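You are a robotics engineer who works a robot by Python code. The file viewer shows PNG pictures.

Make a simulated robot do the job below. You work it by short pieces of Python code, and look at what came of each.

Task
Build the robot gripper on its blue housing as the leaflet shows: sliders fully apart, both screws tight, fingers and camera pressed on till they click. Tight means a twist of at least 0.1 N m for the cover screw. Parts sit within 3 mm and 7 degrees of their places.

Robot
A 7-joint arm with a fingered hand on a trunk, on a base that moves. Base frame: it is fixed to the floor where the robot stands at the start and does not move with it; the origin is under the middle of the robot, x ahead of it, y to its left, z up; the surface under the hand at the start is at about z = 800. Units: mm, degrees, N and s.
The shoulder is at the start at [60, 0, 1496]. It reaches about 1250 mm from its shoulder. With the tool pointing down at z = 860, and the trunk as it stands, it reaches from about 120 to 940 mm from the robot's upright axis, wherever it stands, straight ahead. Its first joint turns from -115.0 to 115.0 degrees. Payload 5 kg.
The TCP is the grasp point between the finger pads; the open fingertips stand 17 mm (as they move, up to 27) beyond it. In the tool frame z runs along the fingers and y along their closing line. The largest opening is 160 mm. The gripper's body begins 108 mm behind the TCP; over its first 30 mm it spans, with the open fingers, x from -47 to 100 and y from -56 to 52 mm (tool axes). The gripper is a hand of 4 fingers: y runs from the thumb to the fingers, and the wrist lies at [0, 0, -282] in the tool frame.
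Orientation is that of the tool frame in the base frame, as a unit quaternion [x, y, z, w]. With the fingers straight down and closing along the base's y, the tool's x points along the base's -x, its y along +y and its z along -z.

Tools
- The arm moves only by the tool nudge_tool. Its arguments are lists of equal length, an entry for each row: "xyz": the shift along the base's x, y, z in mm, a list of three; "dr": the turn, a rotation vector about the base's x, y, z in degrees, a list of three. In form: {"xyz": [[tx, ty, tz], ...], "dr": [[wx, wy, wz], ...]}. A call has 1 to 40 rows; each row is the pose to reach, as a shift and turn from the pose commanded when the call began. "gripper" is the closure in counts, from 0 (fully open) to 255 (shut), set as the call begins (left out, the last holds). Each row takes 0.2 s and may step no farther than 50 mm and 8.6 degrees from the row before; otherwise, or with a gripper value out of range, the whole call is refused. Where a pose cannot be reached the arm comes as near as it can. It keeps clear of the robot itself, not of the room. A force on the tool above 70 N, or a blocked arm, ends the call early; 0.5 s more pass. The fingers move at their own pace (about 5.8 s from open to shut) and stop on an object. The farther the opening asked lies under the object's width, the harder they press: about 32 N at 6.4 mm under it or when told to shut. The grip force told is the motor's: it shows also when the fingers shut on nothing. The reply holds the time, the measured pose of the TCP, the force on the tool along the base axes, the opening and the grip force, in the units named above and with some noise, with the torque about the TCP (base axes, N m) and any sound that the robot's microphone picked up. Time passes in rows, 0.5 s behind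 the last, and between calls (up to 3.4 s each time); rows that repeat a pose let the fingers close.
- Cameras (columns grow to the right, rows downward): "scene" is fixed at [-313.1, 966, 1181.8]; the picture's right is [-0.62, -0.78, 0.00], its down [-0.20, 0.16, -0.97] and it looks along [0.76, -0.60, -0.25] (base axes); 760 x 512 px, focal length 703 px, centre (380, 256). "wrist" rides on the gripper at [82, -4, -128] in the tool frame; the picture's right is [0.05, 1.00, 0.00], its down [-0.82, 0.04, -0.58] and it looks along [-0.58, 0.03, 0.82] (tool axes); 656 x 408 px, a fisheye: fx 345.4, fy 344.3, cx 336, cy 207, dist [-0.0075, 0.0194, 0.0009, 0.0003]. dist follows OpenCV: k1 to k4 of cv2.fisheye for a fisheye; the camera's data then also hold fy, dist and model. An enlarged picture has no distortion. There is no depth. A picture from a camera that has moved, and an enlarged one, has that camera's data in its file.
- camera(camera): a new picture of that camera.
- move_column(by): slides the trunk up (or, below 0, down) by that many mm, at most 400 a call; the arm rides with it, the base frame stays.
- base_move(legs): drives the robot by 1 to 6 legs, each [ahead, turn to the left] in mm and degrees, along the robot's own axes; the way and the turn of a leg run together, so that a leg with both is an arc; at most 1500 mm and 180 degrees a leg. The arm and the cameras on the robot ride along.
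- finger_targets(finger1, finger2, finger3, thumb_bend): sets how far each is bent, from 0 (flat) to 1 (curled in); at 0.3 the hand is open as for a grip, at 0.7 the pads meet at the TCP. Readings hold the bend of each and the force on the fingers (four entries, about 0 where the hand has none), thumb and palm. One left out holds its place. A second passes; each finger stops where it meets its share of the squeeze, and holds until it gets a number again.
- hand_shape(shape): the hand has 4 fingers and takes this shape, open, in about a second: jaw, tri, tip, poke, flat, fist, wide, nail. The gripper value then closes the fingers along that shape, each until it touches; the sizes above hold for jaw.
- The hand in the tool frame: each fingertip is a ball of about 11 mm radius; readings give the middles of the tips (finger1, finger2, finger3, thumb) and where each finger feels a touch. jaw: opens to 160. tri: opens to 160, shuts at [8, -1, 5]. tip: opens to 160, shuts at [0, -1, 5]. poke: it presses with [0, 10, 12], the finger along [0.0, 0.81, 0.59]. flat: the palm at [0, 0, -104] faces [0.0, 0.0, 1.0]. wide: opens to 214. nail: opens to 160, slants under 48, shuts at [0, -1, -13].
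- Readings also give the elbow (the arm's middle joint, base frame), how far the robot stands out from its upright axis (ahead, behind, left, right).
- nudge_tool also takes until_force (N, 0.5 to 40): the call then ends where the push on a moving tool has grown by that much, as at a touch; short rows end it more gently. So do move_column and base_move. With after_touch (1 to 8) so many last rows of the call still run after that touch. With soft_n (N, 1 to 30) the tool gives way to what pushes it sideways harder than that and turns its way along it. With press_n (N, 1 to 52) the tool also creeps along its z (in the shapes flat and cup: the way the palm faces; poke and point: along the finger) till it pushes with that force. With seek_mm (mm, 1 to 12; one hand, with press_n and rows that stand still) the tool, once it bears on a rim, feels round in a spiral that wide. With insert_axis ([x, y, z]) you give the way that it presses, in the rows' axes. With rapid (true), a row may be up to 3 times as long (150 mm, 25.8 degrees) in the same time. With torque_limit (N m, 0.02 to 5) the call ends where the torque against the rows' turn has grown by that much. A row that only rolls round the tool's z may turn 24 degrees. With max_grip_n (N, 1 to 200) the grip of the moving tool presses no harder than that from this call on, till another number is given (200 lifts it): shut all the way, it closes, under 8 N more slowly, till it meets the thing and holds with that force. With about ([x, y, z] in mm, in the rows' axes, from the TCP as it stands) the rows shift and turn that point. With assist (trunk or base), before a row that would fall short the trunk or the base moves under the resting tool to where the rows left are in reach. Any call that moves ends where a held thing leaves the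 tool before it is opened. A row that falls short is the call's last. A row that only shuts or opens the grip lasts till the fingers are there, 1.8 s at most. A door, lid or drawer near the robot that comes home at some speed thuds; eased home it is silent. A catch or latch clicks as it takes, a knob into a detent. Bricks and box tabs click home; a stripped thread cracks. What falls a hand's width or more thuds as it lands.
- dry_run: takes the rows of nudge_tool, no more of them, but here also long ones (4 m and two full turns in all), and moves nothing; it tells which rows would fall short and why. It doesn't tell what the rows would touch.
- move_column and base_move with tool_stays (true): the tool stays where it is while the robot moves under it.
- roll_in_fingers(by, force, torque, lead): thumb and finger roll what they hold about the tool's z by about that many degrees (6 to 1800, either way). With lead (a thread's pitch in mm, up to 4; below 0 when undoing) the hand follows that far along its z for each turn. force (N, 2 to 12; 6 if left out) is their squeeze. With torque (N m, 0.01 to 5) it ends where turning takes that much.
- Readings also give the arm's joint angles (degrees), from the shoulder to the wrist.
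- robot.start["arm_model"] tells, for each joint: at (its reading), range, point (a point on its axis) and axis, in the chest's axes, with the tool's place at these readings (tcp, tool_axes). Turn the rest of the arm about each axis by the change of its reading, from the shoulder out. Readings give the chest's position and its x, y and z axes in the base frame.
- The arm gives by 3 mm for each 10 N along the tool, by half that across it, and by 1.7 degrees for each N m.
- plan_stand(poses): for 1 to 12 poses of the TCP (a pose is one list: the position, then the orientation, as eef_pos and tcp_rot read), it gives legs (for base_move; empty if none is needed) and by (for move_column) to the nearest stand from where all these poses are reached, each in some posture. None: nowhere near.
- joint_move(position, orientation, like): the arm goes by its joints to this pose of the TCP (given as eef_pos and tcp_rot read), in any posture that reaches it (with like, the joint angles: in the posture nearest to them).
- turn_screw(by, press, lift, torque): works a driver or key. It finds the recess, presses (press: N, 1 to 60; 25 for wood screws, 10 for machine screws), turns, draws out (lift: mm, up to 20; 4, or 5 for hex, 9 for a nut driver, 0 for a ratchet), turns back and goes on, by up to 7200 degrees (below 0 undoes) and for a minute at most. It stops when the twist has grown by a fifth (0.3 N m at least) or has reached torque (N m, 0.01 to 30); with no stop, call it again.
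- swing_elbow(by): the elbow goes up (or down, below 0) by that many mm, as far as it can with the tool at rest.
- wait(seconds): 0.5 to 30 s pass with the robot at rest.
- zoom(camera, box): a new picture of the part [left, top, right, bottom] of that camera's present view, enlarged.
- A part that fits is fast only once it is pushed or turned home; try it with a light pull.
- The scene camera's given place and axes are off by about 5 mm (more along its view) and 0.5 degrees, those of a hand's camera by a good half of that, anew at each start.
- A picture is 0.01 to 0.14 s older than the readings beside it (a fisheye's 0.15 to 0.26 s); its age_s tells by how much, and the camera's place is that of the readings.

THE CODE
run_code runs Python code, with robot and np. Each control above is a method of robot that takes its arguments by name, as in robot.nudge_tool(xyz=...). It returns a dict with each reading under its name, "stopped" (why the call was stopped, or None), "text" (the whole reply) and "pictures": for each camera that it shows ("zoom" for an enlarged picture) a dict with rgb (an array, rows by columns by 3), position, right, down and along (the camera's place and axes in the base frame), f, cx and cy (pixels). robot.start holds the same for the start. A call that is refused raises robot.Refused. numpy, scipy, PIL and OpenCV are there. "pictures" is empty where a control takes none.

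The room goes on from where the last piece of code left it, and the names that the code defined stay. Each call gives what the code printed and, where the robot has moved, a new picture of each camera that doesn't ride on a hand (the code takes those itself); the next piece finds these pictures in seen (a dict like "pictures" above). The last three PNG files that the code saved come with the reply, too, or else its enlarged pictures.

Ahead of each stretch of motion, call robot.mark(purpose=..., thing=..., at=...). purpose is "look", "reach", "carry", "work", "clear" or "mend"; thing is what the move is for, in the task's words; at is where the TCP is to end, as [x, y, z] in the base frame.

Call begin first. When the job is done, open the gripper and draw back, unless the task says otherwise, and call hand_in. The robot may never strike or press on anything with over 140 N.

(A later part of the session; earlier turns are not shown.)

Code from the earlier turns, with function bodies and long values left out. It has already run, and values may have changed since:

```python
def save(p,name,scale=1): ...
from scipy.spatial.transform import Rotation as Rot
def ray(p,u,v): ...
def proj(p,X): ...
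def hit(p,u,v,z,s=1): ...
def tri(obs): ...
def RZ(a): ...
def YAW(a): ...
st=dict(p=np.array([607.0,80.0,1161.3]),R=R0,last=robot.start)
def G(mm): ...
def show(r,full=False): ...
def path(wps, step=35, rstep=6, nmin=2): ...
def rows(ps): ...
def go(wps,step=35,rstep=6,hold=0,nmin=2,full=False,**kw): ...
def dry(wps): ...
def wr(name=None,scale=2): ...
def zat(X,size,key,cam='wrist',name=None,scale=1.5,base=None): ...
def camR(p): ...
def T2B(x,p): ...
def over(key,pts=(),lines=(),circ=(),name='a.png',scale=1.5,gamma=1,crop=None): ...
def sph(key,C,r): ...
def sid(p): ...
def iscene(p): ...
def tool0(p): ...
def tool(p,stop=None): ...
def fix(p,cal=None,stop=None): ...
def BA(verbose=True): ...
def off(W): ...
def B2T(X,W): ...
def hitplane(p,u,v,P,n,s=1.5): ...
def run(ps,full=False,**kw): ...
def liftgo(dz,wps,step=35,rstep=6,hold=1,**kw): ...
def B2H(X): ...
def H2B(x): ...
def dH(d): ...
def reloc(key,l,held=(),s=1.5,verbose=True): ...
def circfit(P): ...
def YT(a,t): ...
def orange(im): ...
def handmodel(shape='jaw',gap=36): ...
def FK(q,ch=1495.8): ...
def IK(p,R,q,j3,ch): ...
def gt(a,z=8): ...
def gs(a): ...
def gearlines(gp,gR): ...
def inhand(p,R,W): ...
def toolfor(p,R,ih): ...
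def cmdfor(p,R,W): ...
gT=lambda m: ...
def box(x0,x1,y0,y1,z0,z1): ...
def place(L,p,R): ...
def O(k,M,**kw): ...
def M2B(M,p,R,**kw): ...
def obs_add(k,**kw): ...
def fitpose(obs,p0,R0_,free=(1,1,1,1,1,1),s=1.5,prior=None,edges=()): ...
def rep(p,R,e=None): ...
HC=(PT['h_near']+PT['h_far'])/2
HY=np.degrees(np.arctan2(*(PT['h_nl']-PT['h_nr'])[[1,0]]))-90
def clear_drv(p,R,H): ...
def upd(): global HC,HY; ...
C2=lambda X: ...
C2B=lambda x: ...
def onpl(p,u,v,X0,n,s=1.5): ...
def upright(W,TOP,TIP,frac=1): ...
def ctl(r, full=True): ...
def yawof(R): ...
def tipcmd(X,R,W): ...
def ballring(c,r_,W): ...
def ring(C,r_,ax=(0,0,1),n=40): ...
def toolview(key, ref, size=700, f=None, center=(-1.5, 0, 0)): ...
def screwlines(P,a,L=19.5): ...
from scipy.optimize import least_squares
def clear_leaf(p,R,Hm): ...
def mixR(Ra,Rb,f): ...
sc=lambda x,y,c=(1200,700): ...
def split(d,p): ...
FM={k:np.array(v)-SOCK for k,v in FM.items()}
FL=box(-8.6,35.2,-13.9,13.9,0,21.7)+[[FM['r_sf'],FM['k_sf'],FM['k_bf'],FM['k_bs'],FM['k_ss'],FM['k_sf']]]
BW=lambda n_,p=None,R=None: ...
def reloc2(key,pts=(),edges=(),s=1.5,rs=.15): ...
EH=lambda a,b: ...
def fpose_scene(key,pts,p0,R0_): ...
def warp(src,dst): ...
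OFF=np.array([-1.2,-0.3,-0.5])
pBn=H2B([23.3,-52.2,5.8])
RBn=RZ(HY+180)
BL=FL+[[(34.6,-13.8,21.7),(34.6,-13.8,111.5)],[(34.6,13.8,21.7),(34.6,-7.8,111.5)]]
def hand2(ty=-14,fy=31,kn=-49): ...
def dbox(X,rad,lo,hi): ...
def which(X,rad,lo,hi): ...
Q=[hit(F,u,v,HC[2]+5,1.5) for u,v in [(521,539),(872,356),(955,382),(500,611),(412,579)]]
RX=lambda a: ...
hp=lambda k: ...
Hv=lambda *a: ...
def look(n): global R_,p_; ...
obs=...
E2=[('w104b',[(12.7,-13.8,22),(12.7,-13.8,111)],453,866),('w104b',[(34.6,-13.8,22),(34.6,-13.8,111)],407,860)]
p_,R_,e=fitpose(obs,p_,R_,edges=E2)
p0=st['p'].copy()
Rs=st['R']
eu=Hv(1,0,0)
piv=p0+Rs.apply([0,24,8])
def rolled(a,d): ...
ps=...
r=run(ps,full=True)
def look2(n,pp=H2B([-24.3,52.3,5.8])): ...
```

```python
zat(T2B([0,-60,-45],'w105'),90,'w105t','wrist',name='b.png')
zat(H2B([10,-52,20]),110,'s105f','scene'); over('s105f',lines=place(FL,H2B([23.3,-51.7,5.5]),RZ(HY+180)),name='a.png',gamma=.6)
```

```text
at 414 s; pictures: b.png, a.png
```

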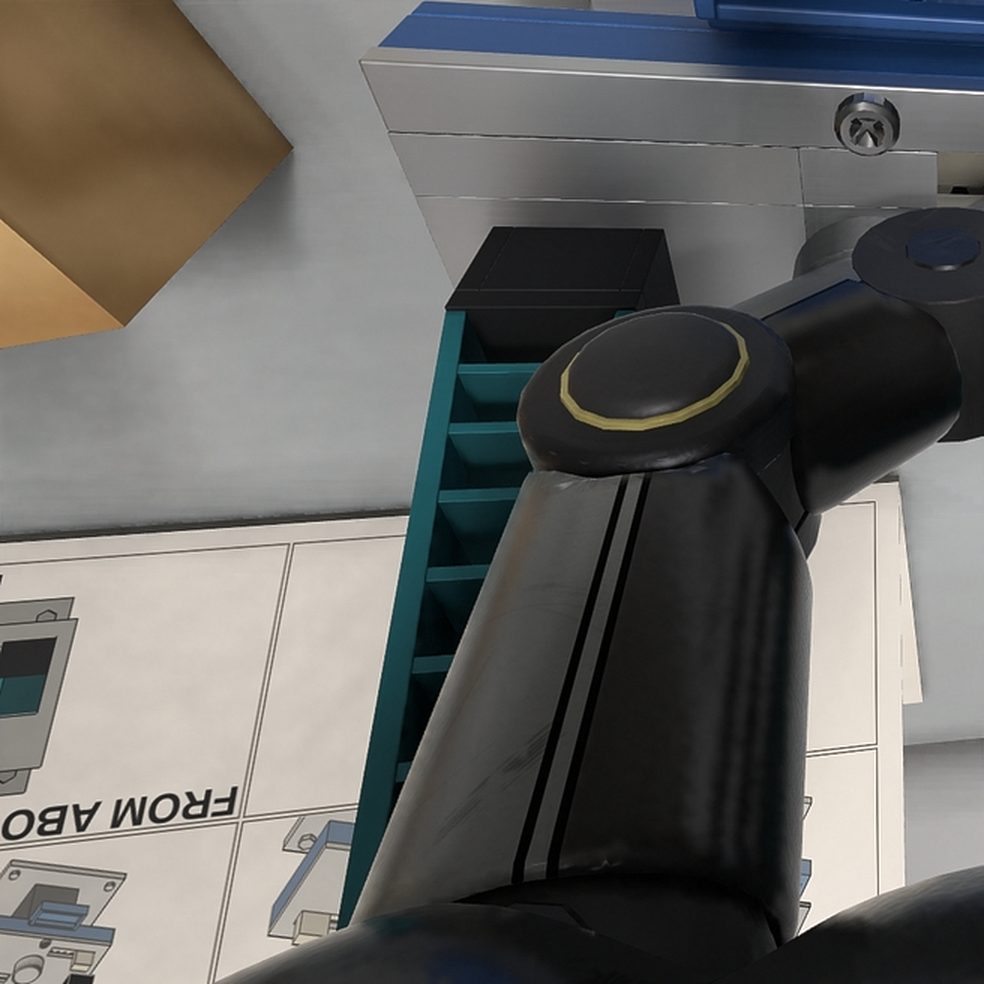

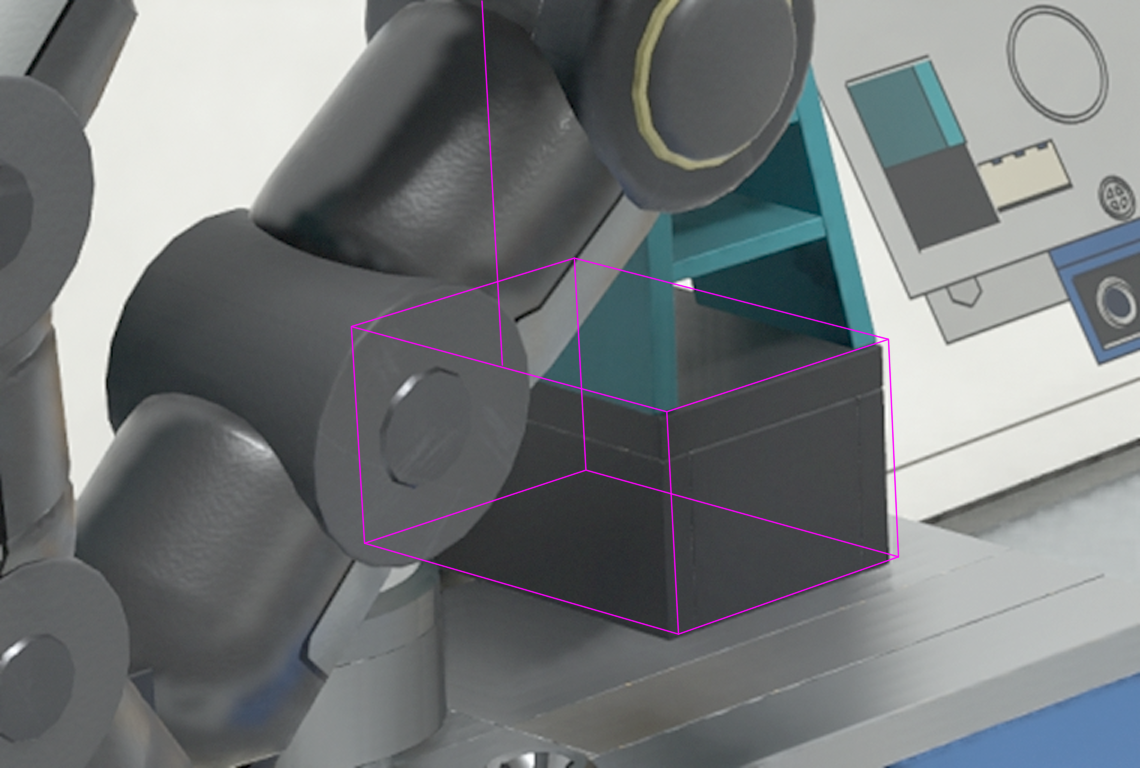

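```python
Qa,Qb=hit(fix('w101'),101,401,HC[2]+5,1.5),hit(fix('w101'),106,476,HC[2]+5,1.5)
reloc2('w105',pts=[('w105',Q[4],676,294),('w105t',Q[2],937,153),('w105t',Qa,799,148),('w105t',Qb,804,206)])
F=fix('w105t'); print('corner',B2H(hit(F,359,61,HC[2]+5,1.5)))
obs=O('s105f',FM,t_bf=(661,416),t_bs=(881,346),b_bf=(669,638),b_bs=(889,563))+O('w105t',FM,b_bs=(493,226),b_bf=(664,229),t_bs=(444,309))
p_,R_,e=fitpose(obs,pBn,RBn); rep(p_,R_,e)
X,e=tri([(F,654,370,1.5),(fix('s105h'),795,313,1.5)]); k_=B2T(X,'w105'); print(k_,e)
for x in (15,0,-10,-15): print(x,B2H(T2B([x,k_[1],k_[2]],'w105')))
t1,R1=tool('w105'); print(B2H(t1),(RZ(-HY)*R1).as_euler('ZYX',degrees=True))
pAn=H2B([-24.3,52.8,5.8])
for k in ('k_ss','k_bs','k_sf','t_ss','t_bs','t_sf'): print(k,B2T(pAn+RZ(HY).apply(FM[k]),'w105'))
for k in ('k_bf','k_sf'): print('R',k,B2T(p_+R_.apply(FM[k]),'w105'))
```

```text
reloc [-0.46  1.02  0.55 -0.05 -0.02  0.07] res [0.1  0.1  0.13 0.14] [] cmd-tool [-0.74  1.31  0.43]
corner [-42.87 -74.89   5.  ]
[ 23.53 -50.64   5.07] [-179.67   -0.13   -0.61] [0.1  0.07 0.14 0.09 0.21 0.26 0.28]
[ 13.56 -50.98 -48.12] [0.2, 0.2]
15 [-41.85 -20.57  69.54]
0 [-26.97 -19.66  71.15]
-10 [-17.04 -19.05  72.23]
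-15 [-12.08 -18.74  72.76]
[-26.28  38.47  31.97] [-176.5     6.17  170.86]
k_ss [-24.12  18.75 -81.17]
k_bs [-45.86  17.06 -79.06]
k_sf [-23.77  12.86 -82.26]
t_ss [ 5.34 27.59  8.41]
t_bs [-38.13  24.21  12.62]
t_sf [7.03 0.23 3.82]
R k_bf [-19.73 -63.29 -94.44]
R k_sf [-41.47 -64.87 -92.26]
at 414 s; pictures: none, as the robot has not moved
```

```python
robot.mark(purpose='clear',thing='left finger',at=list(map(float,st['p'])))
r=robot.finger_targets(finger1=0.53,finger2=0.52,finger3=0.52); show(r,True)
look2(106)
zat(T2B([0,-60,-45],'w106'),90,'w106t','wrist')
```

```text
t 415.1 cmd [410.06 666.36 922.31] meas [410.0, 663.6, 920.9] rerr [-0.06  0.32 -0.4 ] F [2.8, -7.3, -5.7] T [-0.06, 0.0, -0.02] gap 45.7 grip 3.7 stop None
   {'mean force': [2.54, -5.14, -3.68], 'touch': [None, None, None, [-1.4, 1.4, 4.2]]}
time: 415.1
eef_pos: [410.0, 663.6, 920.9]
tcp_rot: [-0.165, 0.982, 0.085, 0.039]
wrist_force: [2.8, -7.3, -5.7]
mean force: [2.54, -5.14, -3.68]
torque: [-0.06, 0.0, -0.02]
finger_gap: 45.7
grasp_force: 3.7
shape: fingers
bend: [0.53, 0.53, 0.53, 0.72]
finger forces: [0.1, 0.0, 0.1, 0.1, 8.0, 0.0]
fingertips: [[29.5, 44.2, 5.3], [-0.1, 44.5, 11.4], [-30.4, 45.7, 7.6], [0.0, -9.6, 2.3]]
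touch: [-, -, -, [-1.4, 1.4, 4.2]]
joint angles: [-49.3, 58.3, 16.6, 94.8, -32.3, 20.5, -22.4]
elbow: [343.5, 346.2, 1574.2]
trunk travel left (down, up): [-701.0, 289.0]
robot x, y, heading: [0.7, -1.3, -0.1]
stands out: [458.0, 310.0, 746.0, 350.0]
chest position: [0.7, 0.4, 1347.2]
chest axes: [[1.0, -0.0003, -0.0004], [0.0003, 1.0, -0.0002], [0.0004, 0.0002, 1.0]]
at 415 s; pictures: scene, a.png, b.png, c.png
```

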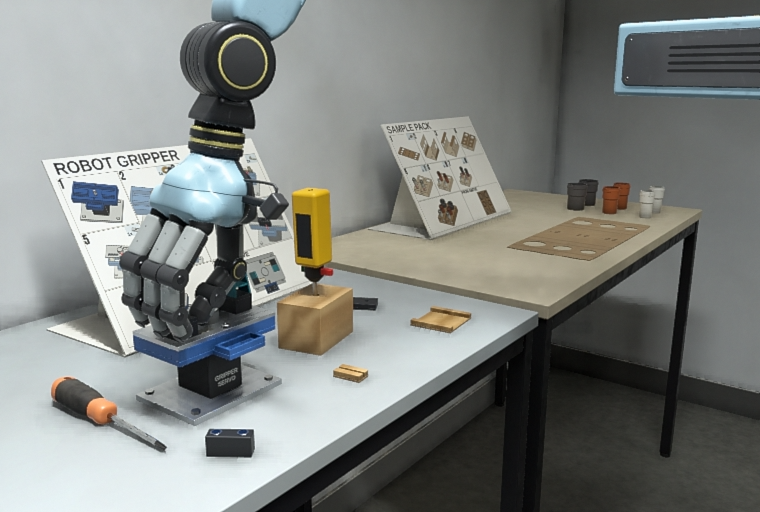

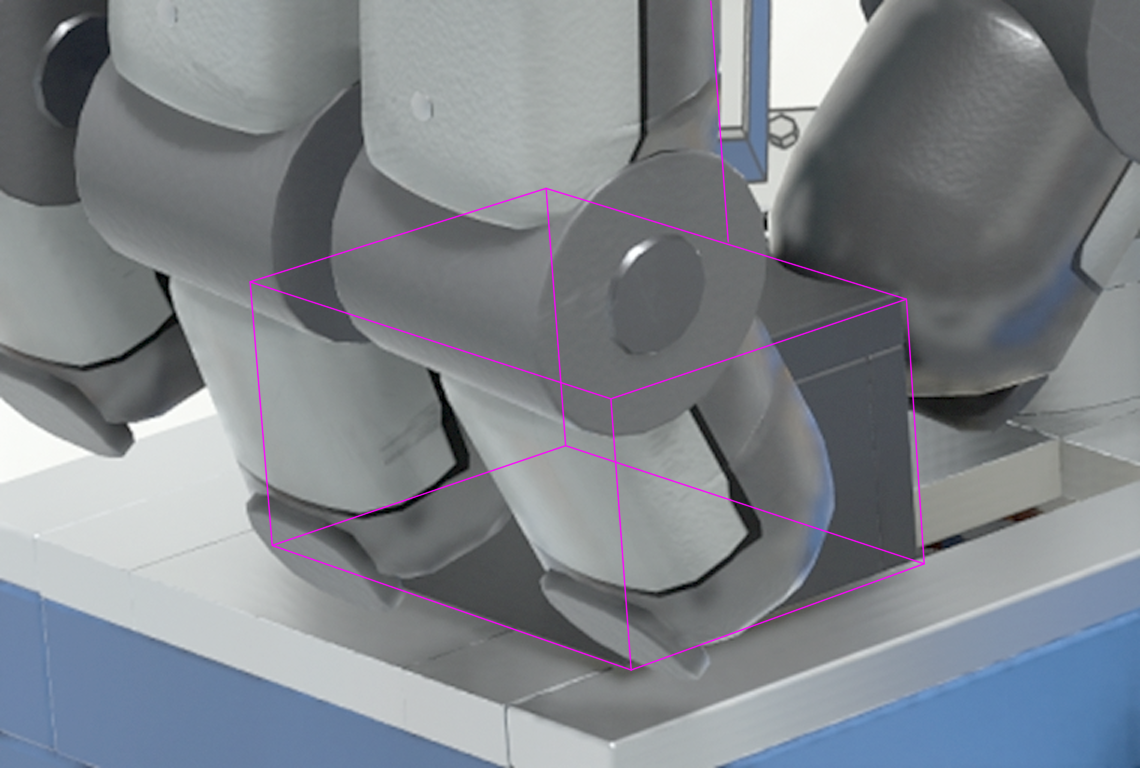

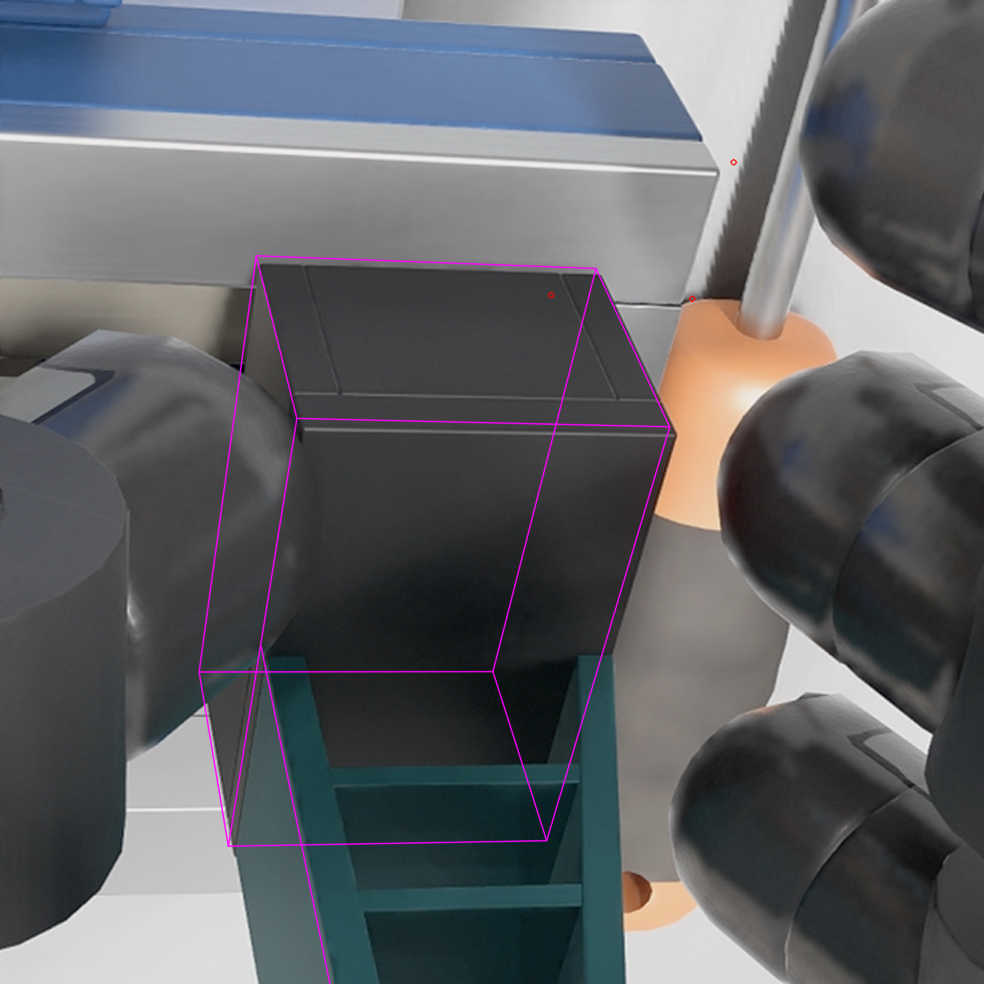

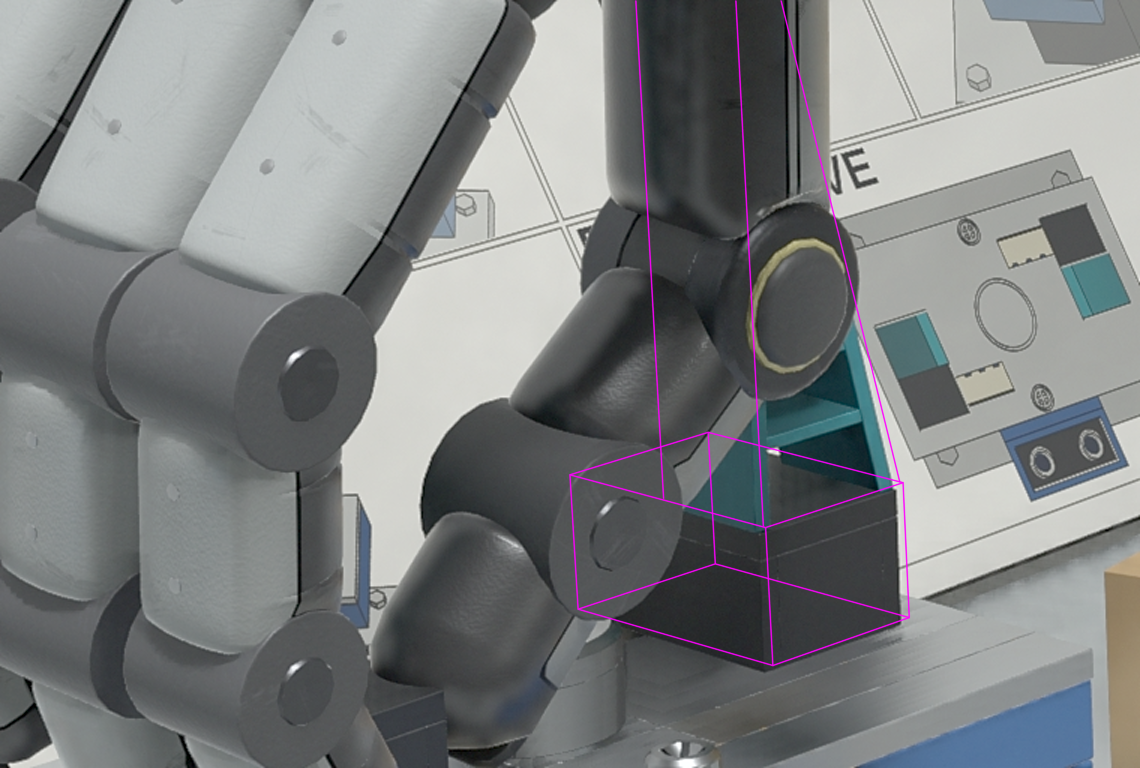

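```python
p0=st['p'].copy(); Rs=st['R']; OFF2=np.array([-1.2,-0.3,-0.6])
piv=H2B([-25,25,27]); Hm=hand2(ty=-10,fy=44.5,kn=-50.5)
def swing(a,d):
    Rr=RZ(a); return (piv+Rr.apply(p0-piv)+Hv(*d),Rr*Rs)
def knuck(p,R,vb):
    E_=np.array([H2B([-11.2,vb,z]) for z in np.linspace(50,95,46)]); T=R.inv().apply(E_-(p-OFF2))
    d=np.hypot(T[:,1]+50.7,T[:,2]+48.2)-14.2; i=d.argmin(); return round(d[i],1),round(T[i,0],1)
for a,d in [(0,(0,0,0)),(4,(1,-2,0)),(8,(1,-3.5,0)),(10,(1,-5,.5)),(10,(1,-7,1)),(10,(1,-8.5,1))]:
    p,R=swing(a,d); X=p-OFF2+R.apply(Hm[:,:3]); h=RZ(-HY).apply(X-HC)
    kn=np.hypot(np.maximum(0,np.hypot(h[:,0],h[:,1])-15),np.maximum(0,h[:,2]-19.5))-Hm[:,3]
    print(a,d,'knuckle',knuck(p,R,-36.8),'to stop',knuck(p,R,-38.6),'Lfoot',which(X,Hm[:,3],(-33,50,5),(11,66.7,27.5)),'Lblade',which(X,Hm[:,3],(-11.5,39,27),(11,46,117.5)),'knob',round(kn.min(),1),Hm[kn.argmin(),:3])
    print('    thumb tip',B2H(p-OFF2+R.apply([0,-10,2.3])),'nail',B2H(p-OFF2+R.apply([-6,-16,17])),'f2 nail',B2H(p-OFF2+R.apply([0,46,25])),'palm corner',B2H(p-OFF2+R.apply([-25,-56,-112])))
```

```text
0 (0, 0, 0) knuckle (np.float64(5.8), np.float64(-13.4)) to stop (np.float64(7.6), np.float64(-13.3)) Lfoot (np.float64(5.8), [0.0, 44.0, 8.0]) Lblade (np.float64(-1.2), [-4.0, -10.0, 4.0]) knob 10.6 [ -4. -10.   4.]
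    thumb tip [-24.34  30.44  29.21] nail [-16.45  27.3   14.51] f2 nail [-26.85  89.23  15.49] palm corner [ -6.88 -31.57 137.17]
4 (1, -2, 0) knuckle (np.float64(4.1), np.float64(-8.2)) to stop (np.float64(5.9), np.float64(-8.0)) Lfoot (np.float64(3.5), [0.0, 44.0, 8.0]) Lblade (np.float64(-0.3), [-4.0, -10.0, 4.0]) knob 8.9 [ -4. -10.   4.]
    thumb tip [-23.72  28.38  29.21] nail [-15.63  25.81  14.51] f2 nail [-30.32  86.86  15.49] palm corner [ -1.97 -32.26 137.17]
8 (1, -3.5, 0) knuckle (np.float64(2.7), np.float64(-4.3)) to stop (np.float64(4.5), np.float64(-3.9)) Lfoot (np.float64(1.6), [0.0, 44.0, 8.0]) Lblade (np.float64(1.0), [-4.0, -10.0, 4.0]) knob 8.2 [ -4. -10.   4.]
    thumb tip [-24.1   26.8   29.21] nail [-15.84  24.8   14.51] f2 nail [-34.76  84.68  15.49] palm corner [  1.83 -32.17 137.17]
10 (1, -5, 0.5) knuckle (np.float64(1.2), np.float64(-2.6)) to stop (np.float64(2.9), np.float64(-2.1)) Lfoot (np.float64(0.5), [0.0, 44.0, 8.0]) Lblade (np.float64(2.3), [-4.0, -10.0, 4.0]) knob 7.5 [ -4. -10.   4.]
    thumb tip [-24.28  25.25  29.71] nail [-15.96  23.54  15.01] f2 nail [-36.96  82.72  15.99] palm corner [  3.69 -32.78 137.67]
10 (1, -7, 1) knuckle (np.float64(-0.8), np.float64(-3.1)) to stop (np.float64(1.0), np.float64(-2.7)) Lfoot (np.float64(-1.0), [0.0, 44.0, 8.0]) Lblade (np.float64(4.0), [-4.0, -10.0, 4.0]) knob 6.3 [ -4. -10.   4.]
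    thumb tip [-24.28  23.25  30.21] nail [-15.96  21.54  15.51] f2 nail [-36.96  80.72  16.49] palm corner [  3.69 -34.78 138.17]
10 (1, -8.5, 1) knuckle (np.float64(-2.2), np.float64(-3.4)) to stop (np.float64(-0.5), np.float64(-3.0)) Lfoot (np.float64(-2.1), [0.0, 44.0, 8.0]) Lblade (np.float64(5.3), [-4.0, -10.0, 4.0]) knob 5.3 [ -4. -10.   4.]
    thumb tip [-24.28  21.75  30.21] nail [-15.96  20.04  15.51] f2 nail [-36.96  79.22  16.49] palm corner [  3.69 -36.28 138.17]
at 415 s; pictures: none, as the robot has not moved
```

```python
def swing2(a,ro,d):
    Rr=RZ(a)*Rot.from_rotvec(eu*ro,degrees=True); return (piv+Rr.apply(p0-piv)+Hv(*d),Rr*Rs)
seq=[(1.5,0,(.5,-2,0)),(5,.6,(.8,-3.2,1.2)),(8,1.5,(1,-3.8,2.4)),(9,2.4,(1,-4.2,3)),(9,3,(1,-4.8,3)),(9,3.2,(1,-5.4,3))]
ps=[swing2(*s_) for s_ in seq]
for p,R in ps:
    X=p-OFF2+R.apply(Hm[:,:3]); h=RZ(-HY).apply(X-HC); kn=np.hypot(np.maximum(0,np.hypot(h[:,0],h[:,1])-15),np.maximum(0,h[:,2]-19.5))-Hm[:,3]
    print(knuck(p,R,-38.6),which(X,Hm[:,3],(-33,50,5),(11,66.7,27.5)),which(X,Hm[:,3],(-11.5,39,27),(11,46,117.5)),round(kn.min(),1))
robot.mark(purpose='work',thing='right finger: push its slider fully out',at=list(map(float,ps[-1][0])))
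r=run(ps+[ps[-1]]*3,full=True)
look2(107)
zat(T2B([0,-60,-45],'w107'),90,'w107t','wrist',name='b.png')
zat(H2B([10,-52,20]),110,'s107f','scene'); over('s107f',lines=place(FL,H2B([23.3,-51.7,5.5]),RZ(HY+180)),name='c.png',gamma=.6)
```

```text
(np.float64(5.7), np.float64(-11.3)) (np.float64(3.8), [0.0, 44.0, 8.0]) (np.float64(-0.0), [-4.0, -10.0, 4.0]) 8.9
(np.float64(4.3), np.float64(-7.4)) (np.float64(2.7), [0.0, 44.0, 8.0]) (np.float64(0.8), [-4.0, -10.0, 4.0]) 8.7
(np.float64(3.0), np.float64(-4.1)) (np.float64(2.8), [0.0, 44.0, 8.0]) (np.float64(1.3), [-4.0, -10.0, 4.0]) 9.1
(np.float64(1.9), np.float64(-3.2)) (np.float64(3.3), [0.0, 44.0, 8.0]) (np.float64(1.6), [-4.0, -10.0, 4.0]) 9.3
(np.float64(0.9), np.float64(-3.4)) (np.float64(3.2), [0.0, 44.0, 8.0]) (np.float64(2.1), [-4.0, -10.0, 4.0]) 8.9
(np.float64(0.1), np.float64(-3.6)) (np.float64(2.9), [0.0, 44.0, 8.0]) (np.float64(2.6), [-4.0, -10.0, 4.0]) 8.5
t 417.3 cmd [410.44 660.08 926.14] meas [408.2, 661.3, 927.7] rerr [ 0.05  0.07 -0.49] F [0.5, 0.1, 0.5] T [-0.02, 0.03, -0.01] gap 45.6 grip 0.3 stop None
   {'mean force': [-0.24, -0.24, -0.01], "joints allow a turn about the tool's z of": [290.0, -160.0]}
time: 417.3
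eef_pos: [408.2, 661.3, 927.7]
tcp_rot: [-0.239, 0.964, 0.116, 0.03]
wrist_force: [0.5, 0.1, 0.5]
mean force: [-0.24, -0.24, -0.01]
torque: [-0.02, 0.03, -0.01]
finger_gap: 45.6
grasp_force: 0.3
shape: fingers
bend: [0.53, 0.52, 0.52, 0.72]
finger forces: [0.0, 0.0, 0.1, 0.0, 0.1, 0.0]
fingertips: [[29.5, 44.2, 5.3], [-0.1, 45.7, 6.9], [-29.8, 46.2, 6.2], [0.0, -9.6, 2.3]]
joint angles: [-43.8, 58.5, 21.8, 96.6, -35.3, 18.4, -31.3]
elbow: [373.3, 321.8, 1572.2]
joints allow a turn about the tool's z of: [290.0, -160.0]
trunk travel left (down, up): [-701.0, 289.0]
robot x, y, heading: [0.7, -1.3, -0.1]
stands out: [476.0, 310.0, 742.0, 350.0]
chest position: [0.3, 0.7, 1347.2]
chest axes: [[1.0, -0.0001, -0.0001], [0.0001, 1.0, -0.0004], [0.0001, 0.0004, 1.0]]
at 417 s; pictures: scene, a.png, b.png, c.png
```

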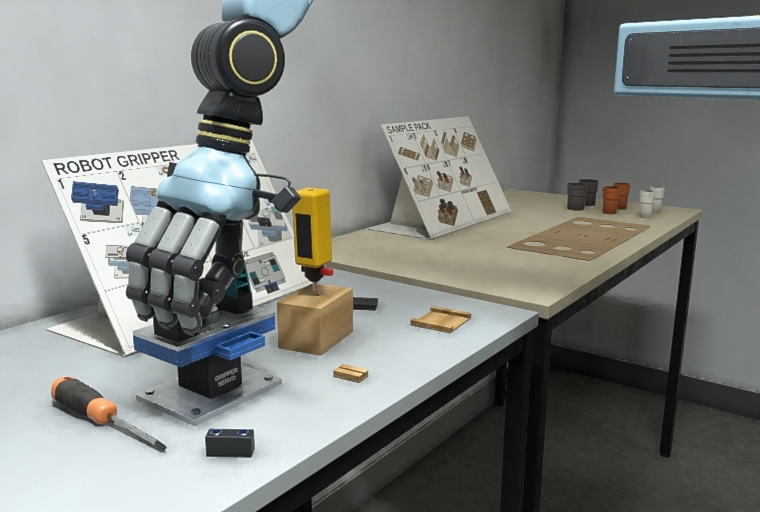

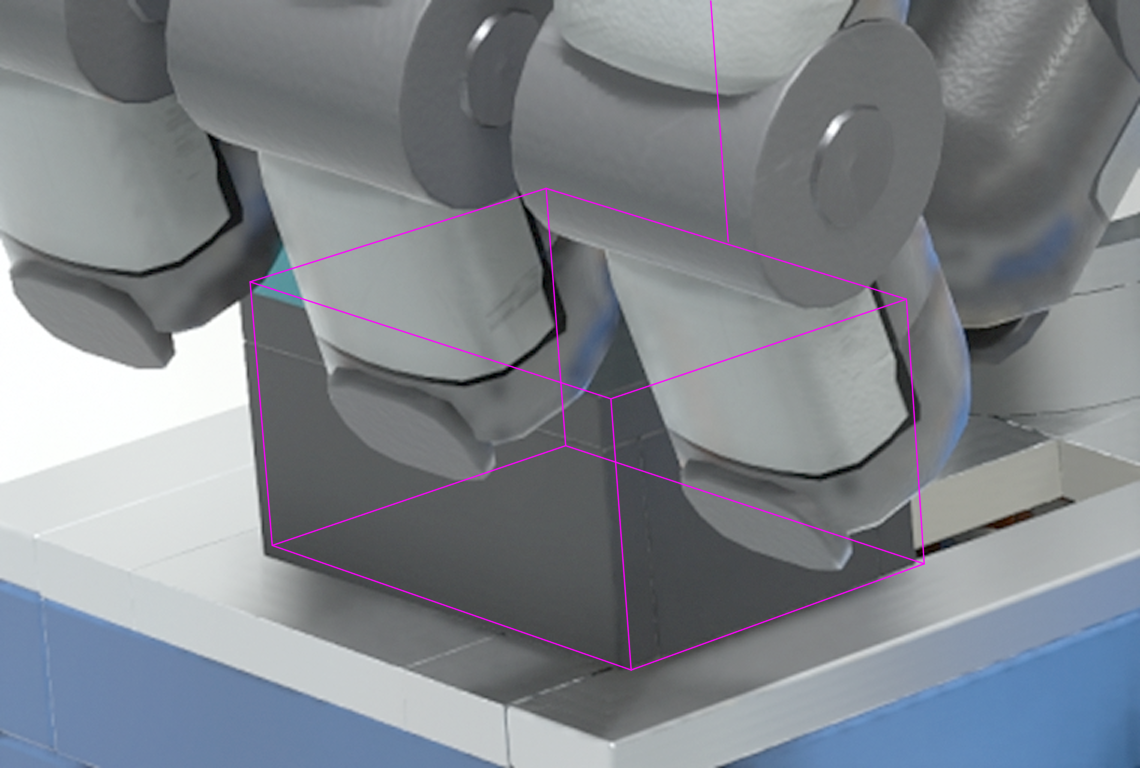

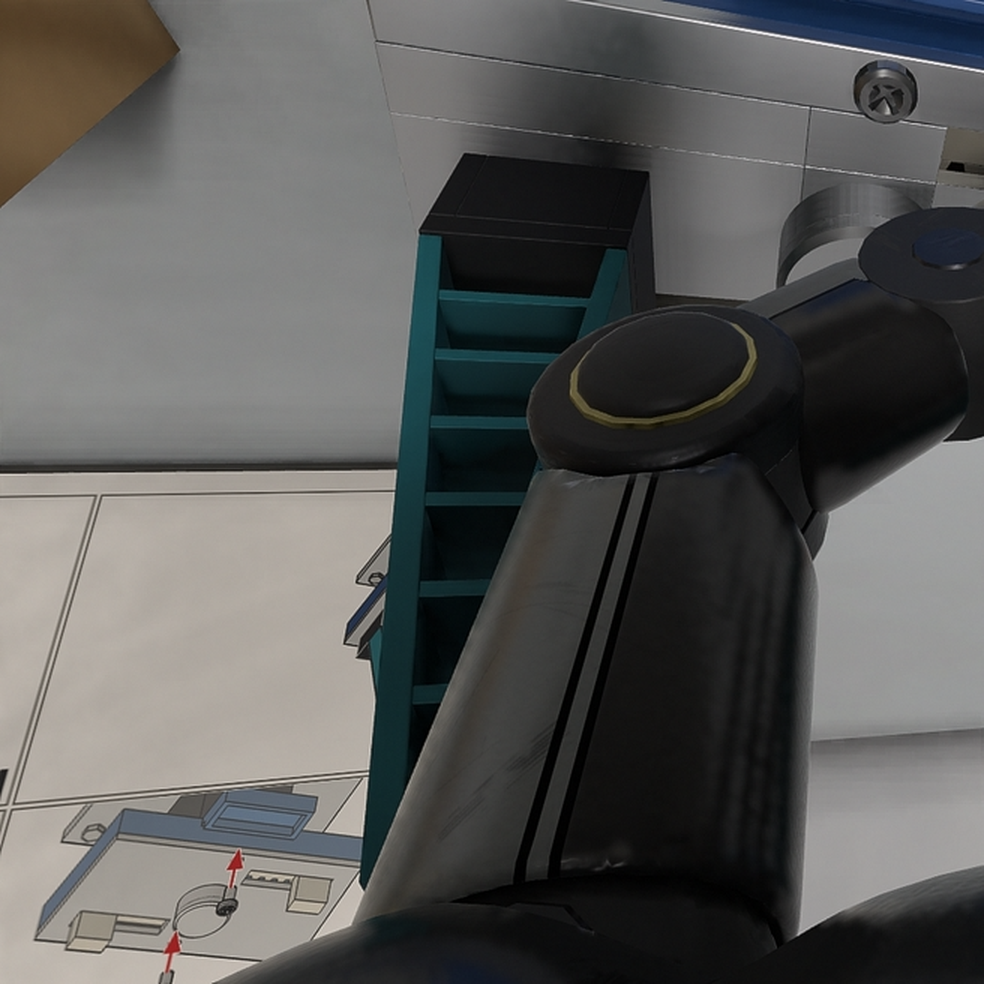

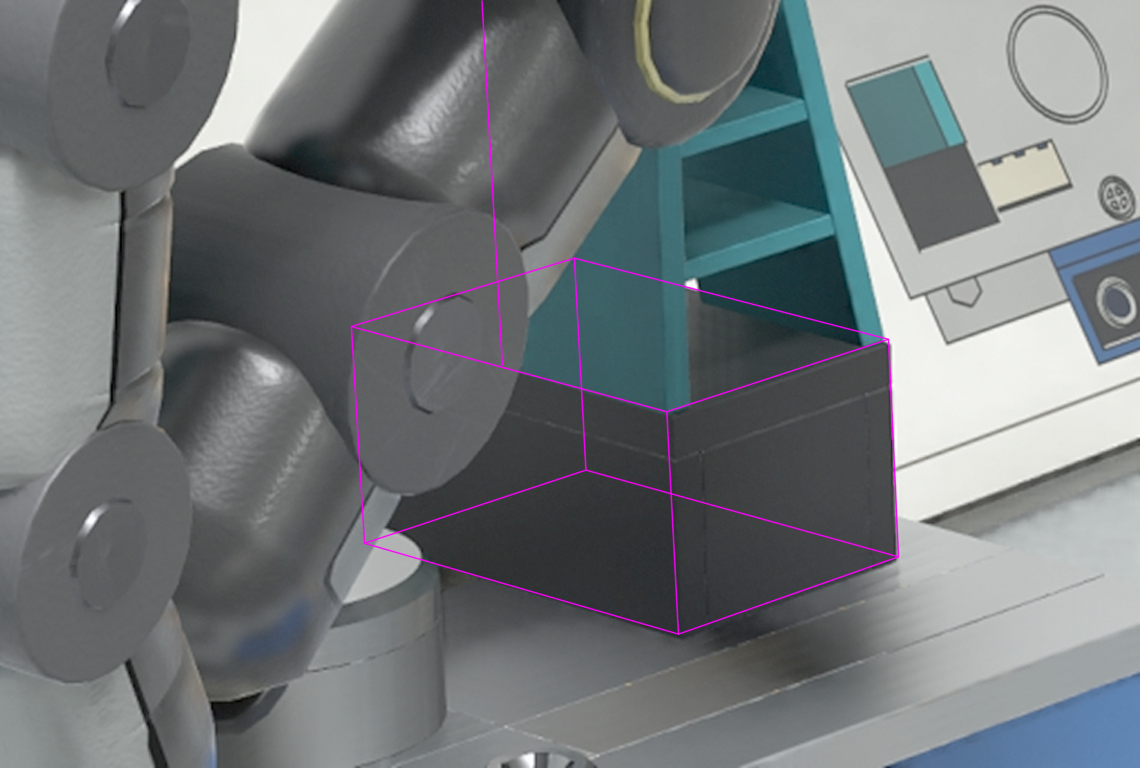

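```python
ob=[('s98A',(1,1,1),794,326),('s98A',(-1,1,1),1062,330),('s98A',(-1,-1,1),1081,284),('s98A',(1,-1,1),818,280),('s98A',(1,1,0),800,445),('s98A',(-1,1,0),1068,449),('s98A',(-1,-1,0),1086,399),
    ('w99_cam',(-1,1,1),185,627),('w99_cam',(-1,-1,1),318,708),('w99_cam',(-1,1,0),172,431)]
ln=[('s98A',1,858,298),('s98A',-1,1015,300),('w99_cam',-1,329,626),('w99_cam',1,572,460)]
def res(x):
    p=np.array([x[0],x[1],x[2]]); R=RZ(x[3]); out=[]
    for k,m,u,v in ob:
        o,d=ray(fix(k),u/1.5,v/1.5); w=p+R.apply(np.array(m)*[x[4]/2,x[5]/2,x[6]])-o; out+=list(w-d*(w@d))
    for k,s_,u,v in ln:
        o,d=ray(fix(k),u/1.5,v/1.5); w=p+R.apply([s_*x[7]+x[9],x[10],x[8]])-o; out+=list(w-d*(w@d))
    return out
q=least_squares(res,[297.6,682.6,801,50,48,19,24,14,24.5,0,0]); print(q.x,np.linalg.norm(q.fun.reshape(-1,3),axis=1))
pC=q.x[:3].copy(); yC=q.x[3]
F=fix('w101')
for n,(u,v,z) in dict(in_near=(343,121,-5.9),in_far=(340,255,-5.9),out_near=(366,104,-5.9),out_far=(363,274,-5.9),in_nearL=(0,104,-5.9),in_farL=(11,240,-5.9)).items(): print(n,B2H(hit(F,u,v,HC[2]+z,1.5)))
print('floor far edge',B2H(onpl(F,337,243,H2B([-50.05,0,0]),eu)),B2H(onpl(F,14,230,H2B([-50.05,0,0]),eu)))
zat(H2B([-59,0,-5]),90,'s107p','scene'); PKL=box(-69.1,-50.05,-24.4,24.4,-13,-5.9)
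over('s107p',lines=place(PKL,HC,RZ(HY)),name='a.png'); over('w101',lines=place(PKL,HC,RZ(HY)),name='b.png',scale=3,crop=(0,60,900,660))
```

```text
[298.4  681.95 800.46  49.92  47.37  16.9   23.03  13.92  24.59   0.13   1.05] [0.35 0.42 0.21 0.13 0.13 0.29 0.24 0.35 0.67 0.49 0.32 0.47 0.31 0.55]
in_near [-69.9   24.93  -5.9 ]
in_far [-50.52  24.69  -5.9 ]
out_near [-72.41  28.23  -5.9 ]
out_far [-47.74  28.3   -5.9 ]
in_nearL [-69.2  -22.76  -5.9 ]
in_farL [-50.48 -23.75  -5.9 ]
floor far edge [-50.05  24.49 -14.54] [-50.05 -24.69 -13.09]
at 417 s; pictures: a.png, b.png
```

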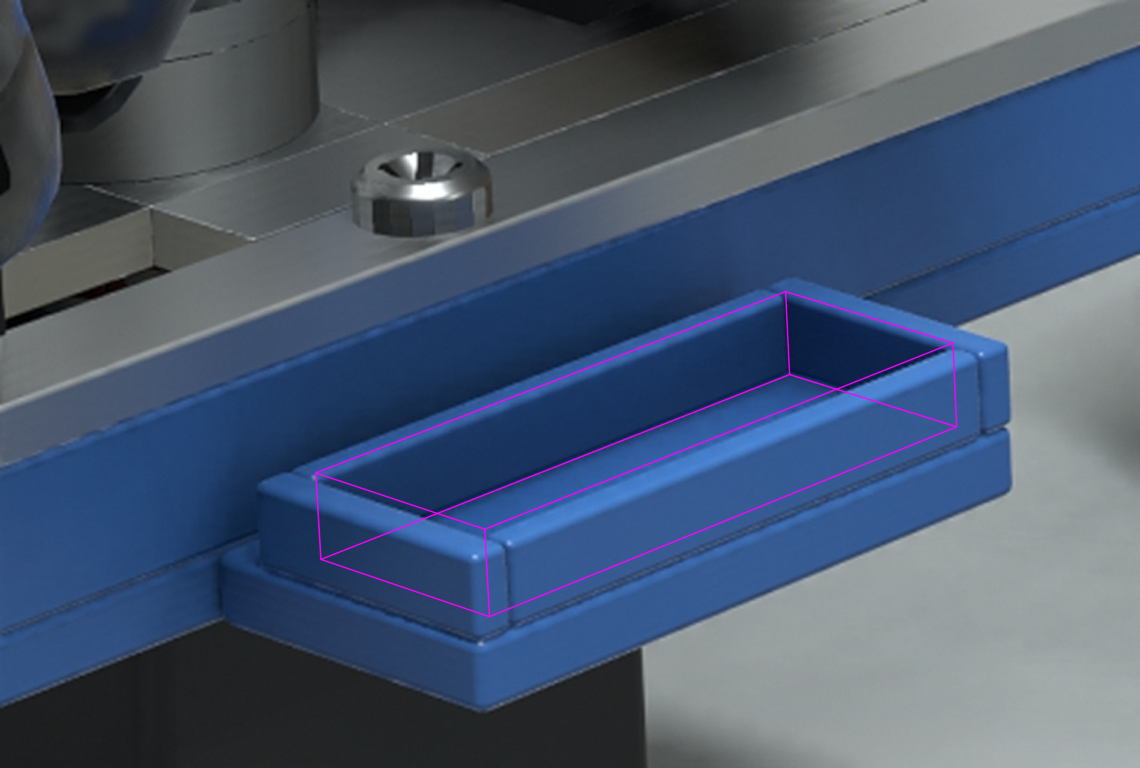

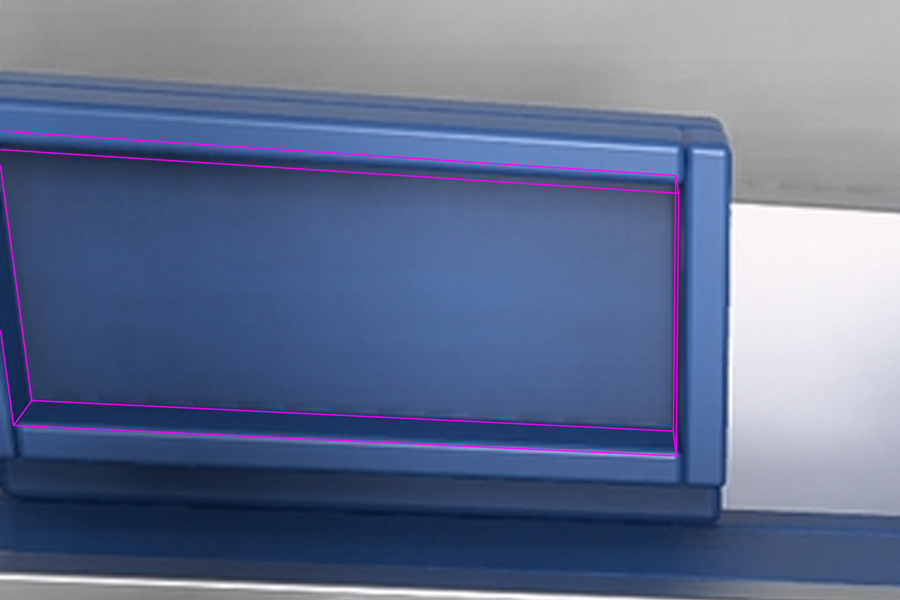

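```python
pC=np.array([297.8,682.6,800.7]); RC=RZ(49.9)   # X along its length
CM={'%s%s%s'%(a,b,c):np.array([24*x,9*y,z]) for a,x in (('p',1),('m',-1)) for b,y in (('n',1),('f',-1)) for c,z in (('b',0),('t',24))}
CM['lp']=np.array([14,0,24.5]); CM['lm']=np.array([-14,0,24.5]); CL=box(-24,24,-9,9,0,24)
RY=lambda a:Rot.from_euler('y',a,degrees=True)
Rg=RY(-12)*RX(1.6)*YAW(0)         # in a frame whose y is the part's length
print('balls',Rg.apply([0,35,6]),Rg.apply([0,-37,4]))
def obst(p,R,Hm):
    X=p+R.apply(Hm[:,:3]); rr=Hm[:,3]
    a,b=np.array([430,754,818.]),np.array([541,787,818.]); s_=np.clip((X-a)@(b-a)/((b-a)@(b-a)),0,1); d1=(np.linalg.norm(X-a-s_[:,None]*(b-a),axis=1)-rr-19).min()
    a,b=np.array([345,729,806.]),np.array([430,754,816.]); s_=np.clip((X-a)@(b-a)/((b-a)@(b-a)),0,1); d2=(np.linalg.norm(X-a-s_[:,None]*(b-a),axis=1)-rr-4).min()
    return dict(hous=dbox(X,rr,(-42,-75,-18),(42,75,5)),pock=dbox(X,rr,(-72,-28,-19),(-42,28,-6)),Lf=dbox(X,rr,(-33,39,5),(11,67,27.5)),Lb=min(dbox(X,rr,(-11.5,39,27),(11,46,117.5)),dbox(X,rr,(-11.5,39,27),(11,56,72))),Rb=dbox(X,rr,(-11.5,-66,5),(11,-38,117.5)),sd=round(float(min(d1,d2)),1),tab=round(float((X[:,2]-rr-801).min()),1))
RgC=RZ(49.9-90)*Rg; tgC=pC+[0,0,19.6]-RgC.apply([0,0,5]); Ht=handmodel('tip',62); Ho=handmodel('tip',160)
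print(tgC,obst(tgC,RgC,Ht))
RgP=RZ(HY)*Rg; tgP=H2B([-59.6,0,-14+19.6])-RgP.apply([0,0,5]); print(B2H(tgP),obst(tgP,RgP,Ht))
p0=st['p'].copy(); Rs=st['R']
pX=H2B([-112,52,58]); RXit=mixR(Rs,RgC,.15)
pre=[(p0+Hv(0,-.9,0),Rs),(p0+Hv(-2,-1,1),Rs),(p0+Hv(-12,0,4),Rs),(p0+Hv(-34,1,10),Rs)]
st['p']=pre[-1][0]; ps1=pre+path([(H2B([-88,42,52]),mixR(Rs,RgC,.04)),(pX,RXit)],32,7); st['p']=p0
for p,R in ps1: print(B2H(p),obst(p,R,Hm))
st['p'],st['R']=pX,RXit
ps2=path([(tgC+OFF+[0,0,95],mixR(RXit,RgC,.85)),(tgC+OFF+[0,0,60],RgC),(tgC+OFF+[0,0,24],RgC)],14,5); st['p'],st['R']=p0,Rs
for i,(p,R) in enumerate([(pX,RXit)]+ps2): print(i,B2H(p),obst(p,R,handmodel('tip',max(62,160-5*i))))
```

```text
balls [ 1.04 35.15 -4.91] [  1.05 -36.87  -4.92]
[296.92 683.16 825.19] {'hous': 33.2, 'pock': 75.3, 'Lf': 43.6, 'Lb': 65.9, 'Rb': 144.8, 'sd': 9.4, 'tab': 4.5}
[-60.64  -0.14  10.49] {'hous': 3.4, 'pock': 3.7, 'Lf': 12.4, 'Lb': 26.1, 'Rb': 25.4, 'sd': 85.2, 'tab': 79.7}
[-27.92  32.87  36.22] {'hous': 11.8, 'pock': 25.0, 'Lf': 1.2, 'Lb': 4.0, 'Rb': -2.1, 'sd': 89.0, 'tab': 105.7}
[-29.92  32.77  37.22] {'hous': 12.8, 'pock': 25.4, 'Lf': 1.6, 'Lb': 5.3, 'Rb': -1.4, 'sd': 90.4, 'tab': 106.7}
[-39.92  33.77  40.22] {'hous': 15.8, 'pock': 26.8, 'Lf': 1.8, 'Lb': 12.5, 'Rb': 5.6, 'sd': 95.4, 'tab': 109.7}
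[-61.92  34.77  46.22] {'hous': 25.2, 'pock': 32.8, 'Lf': 15.6, 'Lb': 29.9, 'Rb': 25.4, 'sd': 108.3, 'tab': 115.7}
[-73.56  38.    48.8 ] {'hous': 32.9, 'pock': 35.5, 'Lf': 25.7, 'Lb': 39.8, 'Rb': 36.2, 'sd': 114.4, 'tab': 118.3}
[-94.38  44.66  53.6 ] {'hous': 50.1, 'pock': 44.3, 'Lf': 42.4, 'Lb': 57.4, 'Rb': 56.5, 'sd': 125.6, 'tab': 123.2}
[-106.13   49.55   56.53] {'hous': 57.3, 'pock': 52.4, 'Lf': 51.4, 'Lb': 66.5, 'Rb': 71.7, 'sd': 128.4, 'tab': 126.3}
[-112.   52.   58.] {'hous': 61.2, 'pock': 57.1, 'Lf': 55.9, 'Lb': 71.1, 'Rb': 79.5, 'sd': 129.9, 'tab': 127.8}
0 [-112.   52.   58.] {'hous': 57.8, 'pock': 42.3, 'Lf': 93.0, 'Lb': 82.1, 'Rb': 78.4, 'sd': 141.3, 'tab': 112.6}
1 [-113.     53.62   56.64] {'hous': 62.0, 'pock': 44.6, 'Lf': 93.7, 'Lb': 82.9, 'Rb': 81.3, 'sd': 138.1, 'tab': 112.4}
2 [-115.     56.87   53.92] {'hous': 70.1, 'pock': 50.1, 'Lf': 97.0, 'Lb': 84.6, 'Rb': 87.6, 'sd': 132.6, 'tab': 111.4}
3 [-117.     60.11   51.2 ] {'hous': 78.0, 'pock': 56.3, 'Lf': 93.6, 'Lb': 86.2, 'Rb': 94.4, 'sd': 127.4, 'tab': 110.3}
4 [-119.     63.35   48.48] {'hous': 85.6, 'pock': 62.6, 'Lf': 89.3, 'Lb': 87.4, 'Rb': 101.6, 'sd': 122.4, 'tab': 109.1}
5 [-121.     66.6    45.75] {'hous': 81.4, 'pock': 68.8, 'Lf': 85.3, 'Lb': 88.1, 'Rb': 109.0, 'sd': 117.5, 'tab': 107.8}
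6 [-123.01   69.84   43.03] {'hous': 76.8, 'pock': 74.7, 'Lf': 81.4, 'Lb': 87.5, 'Rb': 116.8, 'sd': 112.9, 'tab': 106.4}
7 [-125.01   73.08   40.31] {'hous': 72.5, 'pock': 80.3, 'Lf': 77.9, 'Lb': 87.1, 'Rb': 124.7, 'sd': 108.4, 'tab': 104.9}
8 [-127.01   76.33   37.59] {'hous': 68.4, 'pock': 85.4, 'Lf': 74.6, 'Lb': 86.4, 'Rb': 131.7, 'sd': 104.1, 'tab': 103.3}
9 [-129.01   79.57   34.87] {'hous': 64.6, 'pock': 90.1, 'Lf': 71.7, 'Lb': 85.0, 'Rb': 138.2, 'sd': 100.0, 'tab': 101.5}
10 [-131.01   82.81   32.15] {'hous': 61.2, 'pock': 94.3, 'Lf': 69.2, 'Lb': 81.1, 'Rb': 144.0, 'sd': 96.1, 'tab': 99.7}
11 [-132.76   85.64   28.02] {'hous': 57.6, 'pock': 91.7, 'Lf': 67.0, 'Lb': 76.5, 'Rb': 148.2, 'sd': 91.0, 'tab': 96.3}
12 [-132.76   85.64   14.31] {'hous': 51.3, 'pock': 84.1, 'Lf': 63.1, 'Lb': 70.0, 'Rb': 146.6, 'sd': 76.5, 'tab': 83.1}
13 [-132.76   85.64    0.6 ] {'hous': 47.7, 'pock': 78.4, 'Lf': 53.9, 'Lb': 64.7, 'Rb': 145.7, 'sd': 62.3, 'tab': 69.8}
14 [-132.76   85.64  -13.11] {'hous': 46.4, 'pock': 75.9, 'Lf': 47.8, 'Lb': 62.4, 'Rb': 145.5, 'sd': 48.7, 'tab': 56.3}
15 [-132.76   85.64  -26.83] {'hous': 42.5, 'pock': 75.8, 'Lf': 45.3, 'Lb': 62.4, 'Rb': 145.5, 'sd': 35.8, 'tab': 42.7}
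16 [-132.76   85.64  -36.42] {'hous': 39.3, 'pock': 76.7, 'Lf': 44.3, 'Lb': 62.7, 'Rb': 145.5, 'sd': 27.4, 'tab': 33.0}
17 [-132.76   85.64  -41.22] {'hous': 37.8, 'pock': 77.1, 'Lf': 44.2, 'Lb': 63.0, 'Rb': 145.5, 'sd': 24.0, 'tab': 28.2}
at 417 s; pictures: none, as the robot has not moved
```

```python
robot.mark(purpose='clear',thing='left finger',at=list(map(float,pX)))
r=run(ps1)
if r['stopped'] is None:
    robot.mark(purpose='reach',thing='camera',at=list(map(float,tgC)))
    r=robot.hand_shape(shape='tip'); show(r)
    r=run(ps2+[ps2[-1]]*3,gripper=G(62),full=True)
zat(pC+[0,0,25],150,'s108','scene'); zat(pC+[0,0,25],110,'w108','wrist')
over('s108',lines=place(CL,pC,RC),pts=[T2B(t,'w108') for t in r['fingertips']],name='a.png',gamma=.7)
over('w108',lines=place(CL,pC,RC),pts=[T2B(t,'w108') for t in r['fingertips']]+[pC+RC.apply(CM[k]) for k in ('lp','lm')],name='b.png',gamma=.6)
```

```text
t 419.3 cmd [324.51 655.79 947.91] meas [323.4, 656.8, 948.0] rerr [ 0.1  -0.02 -0.37] F [-0.2, 0.0, -0.2] T [-0.01, 0.0, -0.03] gap 45.4 grip 0.0 stop None
   {"joints allow a turn about the tool's z of": [270.0, -190.0]}
t 420.2 cmd [324.51 655.79 947.91] meas [323.6, 657.0, 948.0] rerr [ 0.1  -0.04 -0.24] F [-0.5, -0.4, -0.3] T [0.02, 0.0, 0.0] gap 160.1 grip 0.0 stop None
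t 424.4 cmd [295.72 682.86 848.69] meas [295.1, 684.2, 850.1] rerr [ 0.17 -0.19 -0.16] F [-0.3, -0.2, -0.4] T [0.01, 0.02, -0.02] gap 62.4 grip 0.1 stop None
   {'mean force': [-0.08, 0.18, -0.52], "joints allow a turn about the tool's z of": [150.0, -240.0]}
time: 424.4
eef_pos: [295.1, 684.2, 850.1]
tcp_rot: [0.341, 0.934, -0.021, 0.104]
wrist_force: [-0.3, -0.2, -0.4]
mean force: [-0.08, 0.18, -0.52]
torque: [0.01, 0.02, -0.02]
finger_gap: 62.4
grasp_force: 0.1
shape: tip
bend: [0.02, 0.55, 0.02, 0.54]
finger forces: [0.0, 0.1, 0.0, 0.0, 0.0, 0.0]
fingertips: [[30.4, 125.4, -14.4], [-0.3, 41.1, 5.9], [-30.7, 122.1, -12.5], [-0.2, -44.0, 3.4]]
joint angles: [-81.2, 66.7, -8.3, 84.4, -7.2, 33.3, 34.0]
elbow: [138.7, 469.4, 1504.4]
joints allow a turn about the tool's z of: [150.0, -240.0]
trunk travel left (down, up): [-701.0, 289.0]
robot x, y, heading: [0.7, -1.3, -0.1]
stands out: [411.0, 310.0, 818.0, 350.0]
chest position: [0.2, 0.8, 1347.2]
chest axes: [[1.0, 0.0, 0.0], [0.0, 1.0, -0.0004], [0.0, 0.0004, 1.0]]
at 424 s; pictures: scene, a.png, b.png
```

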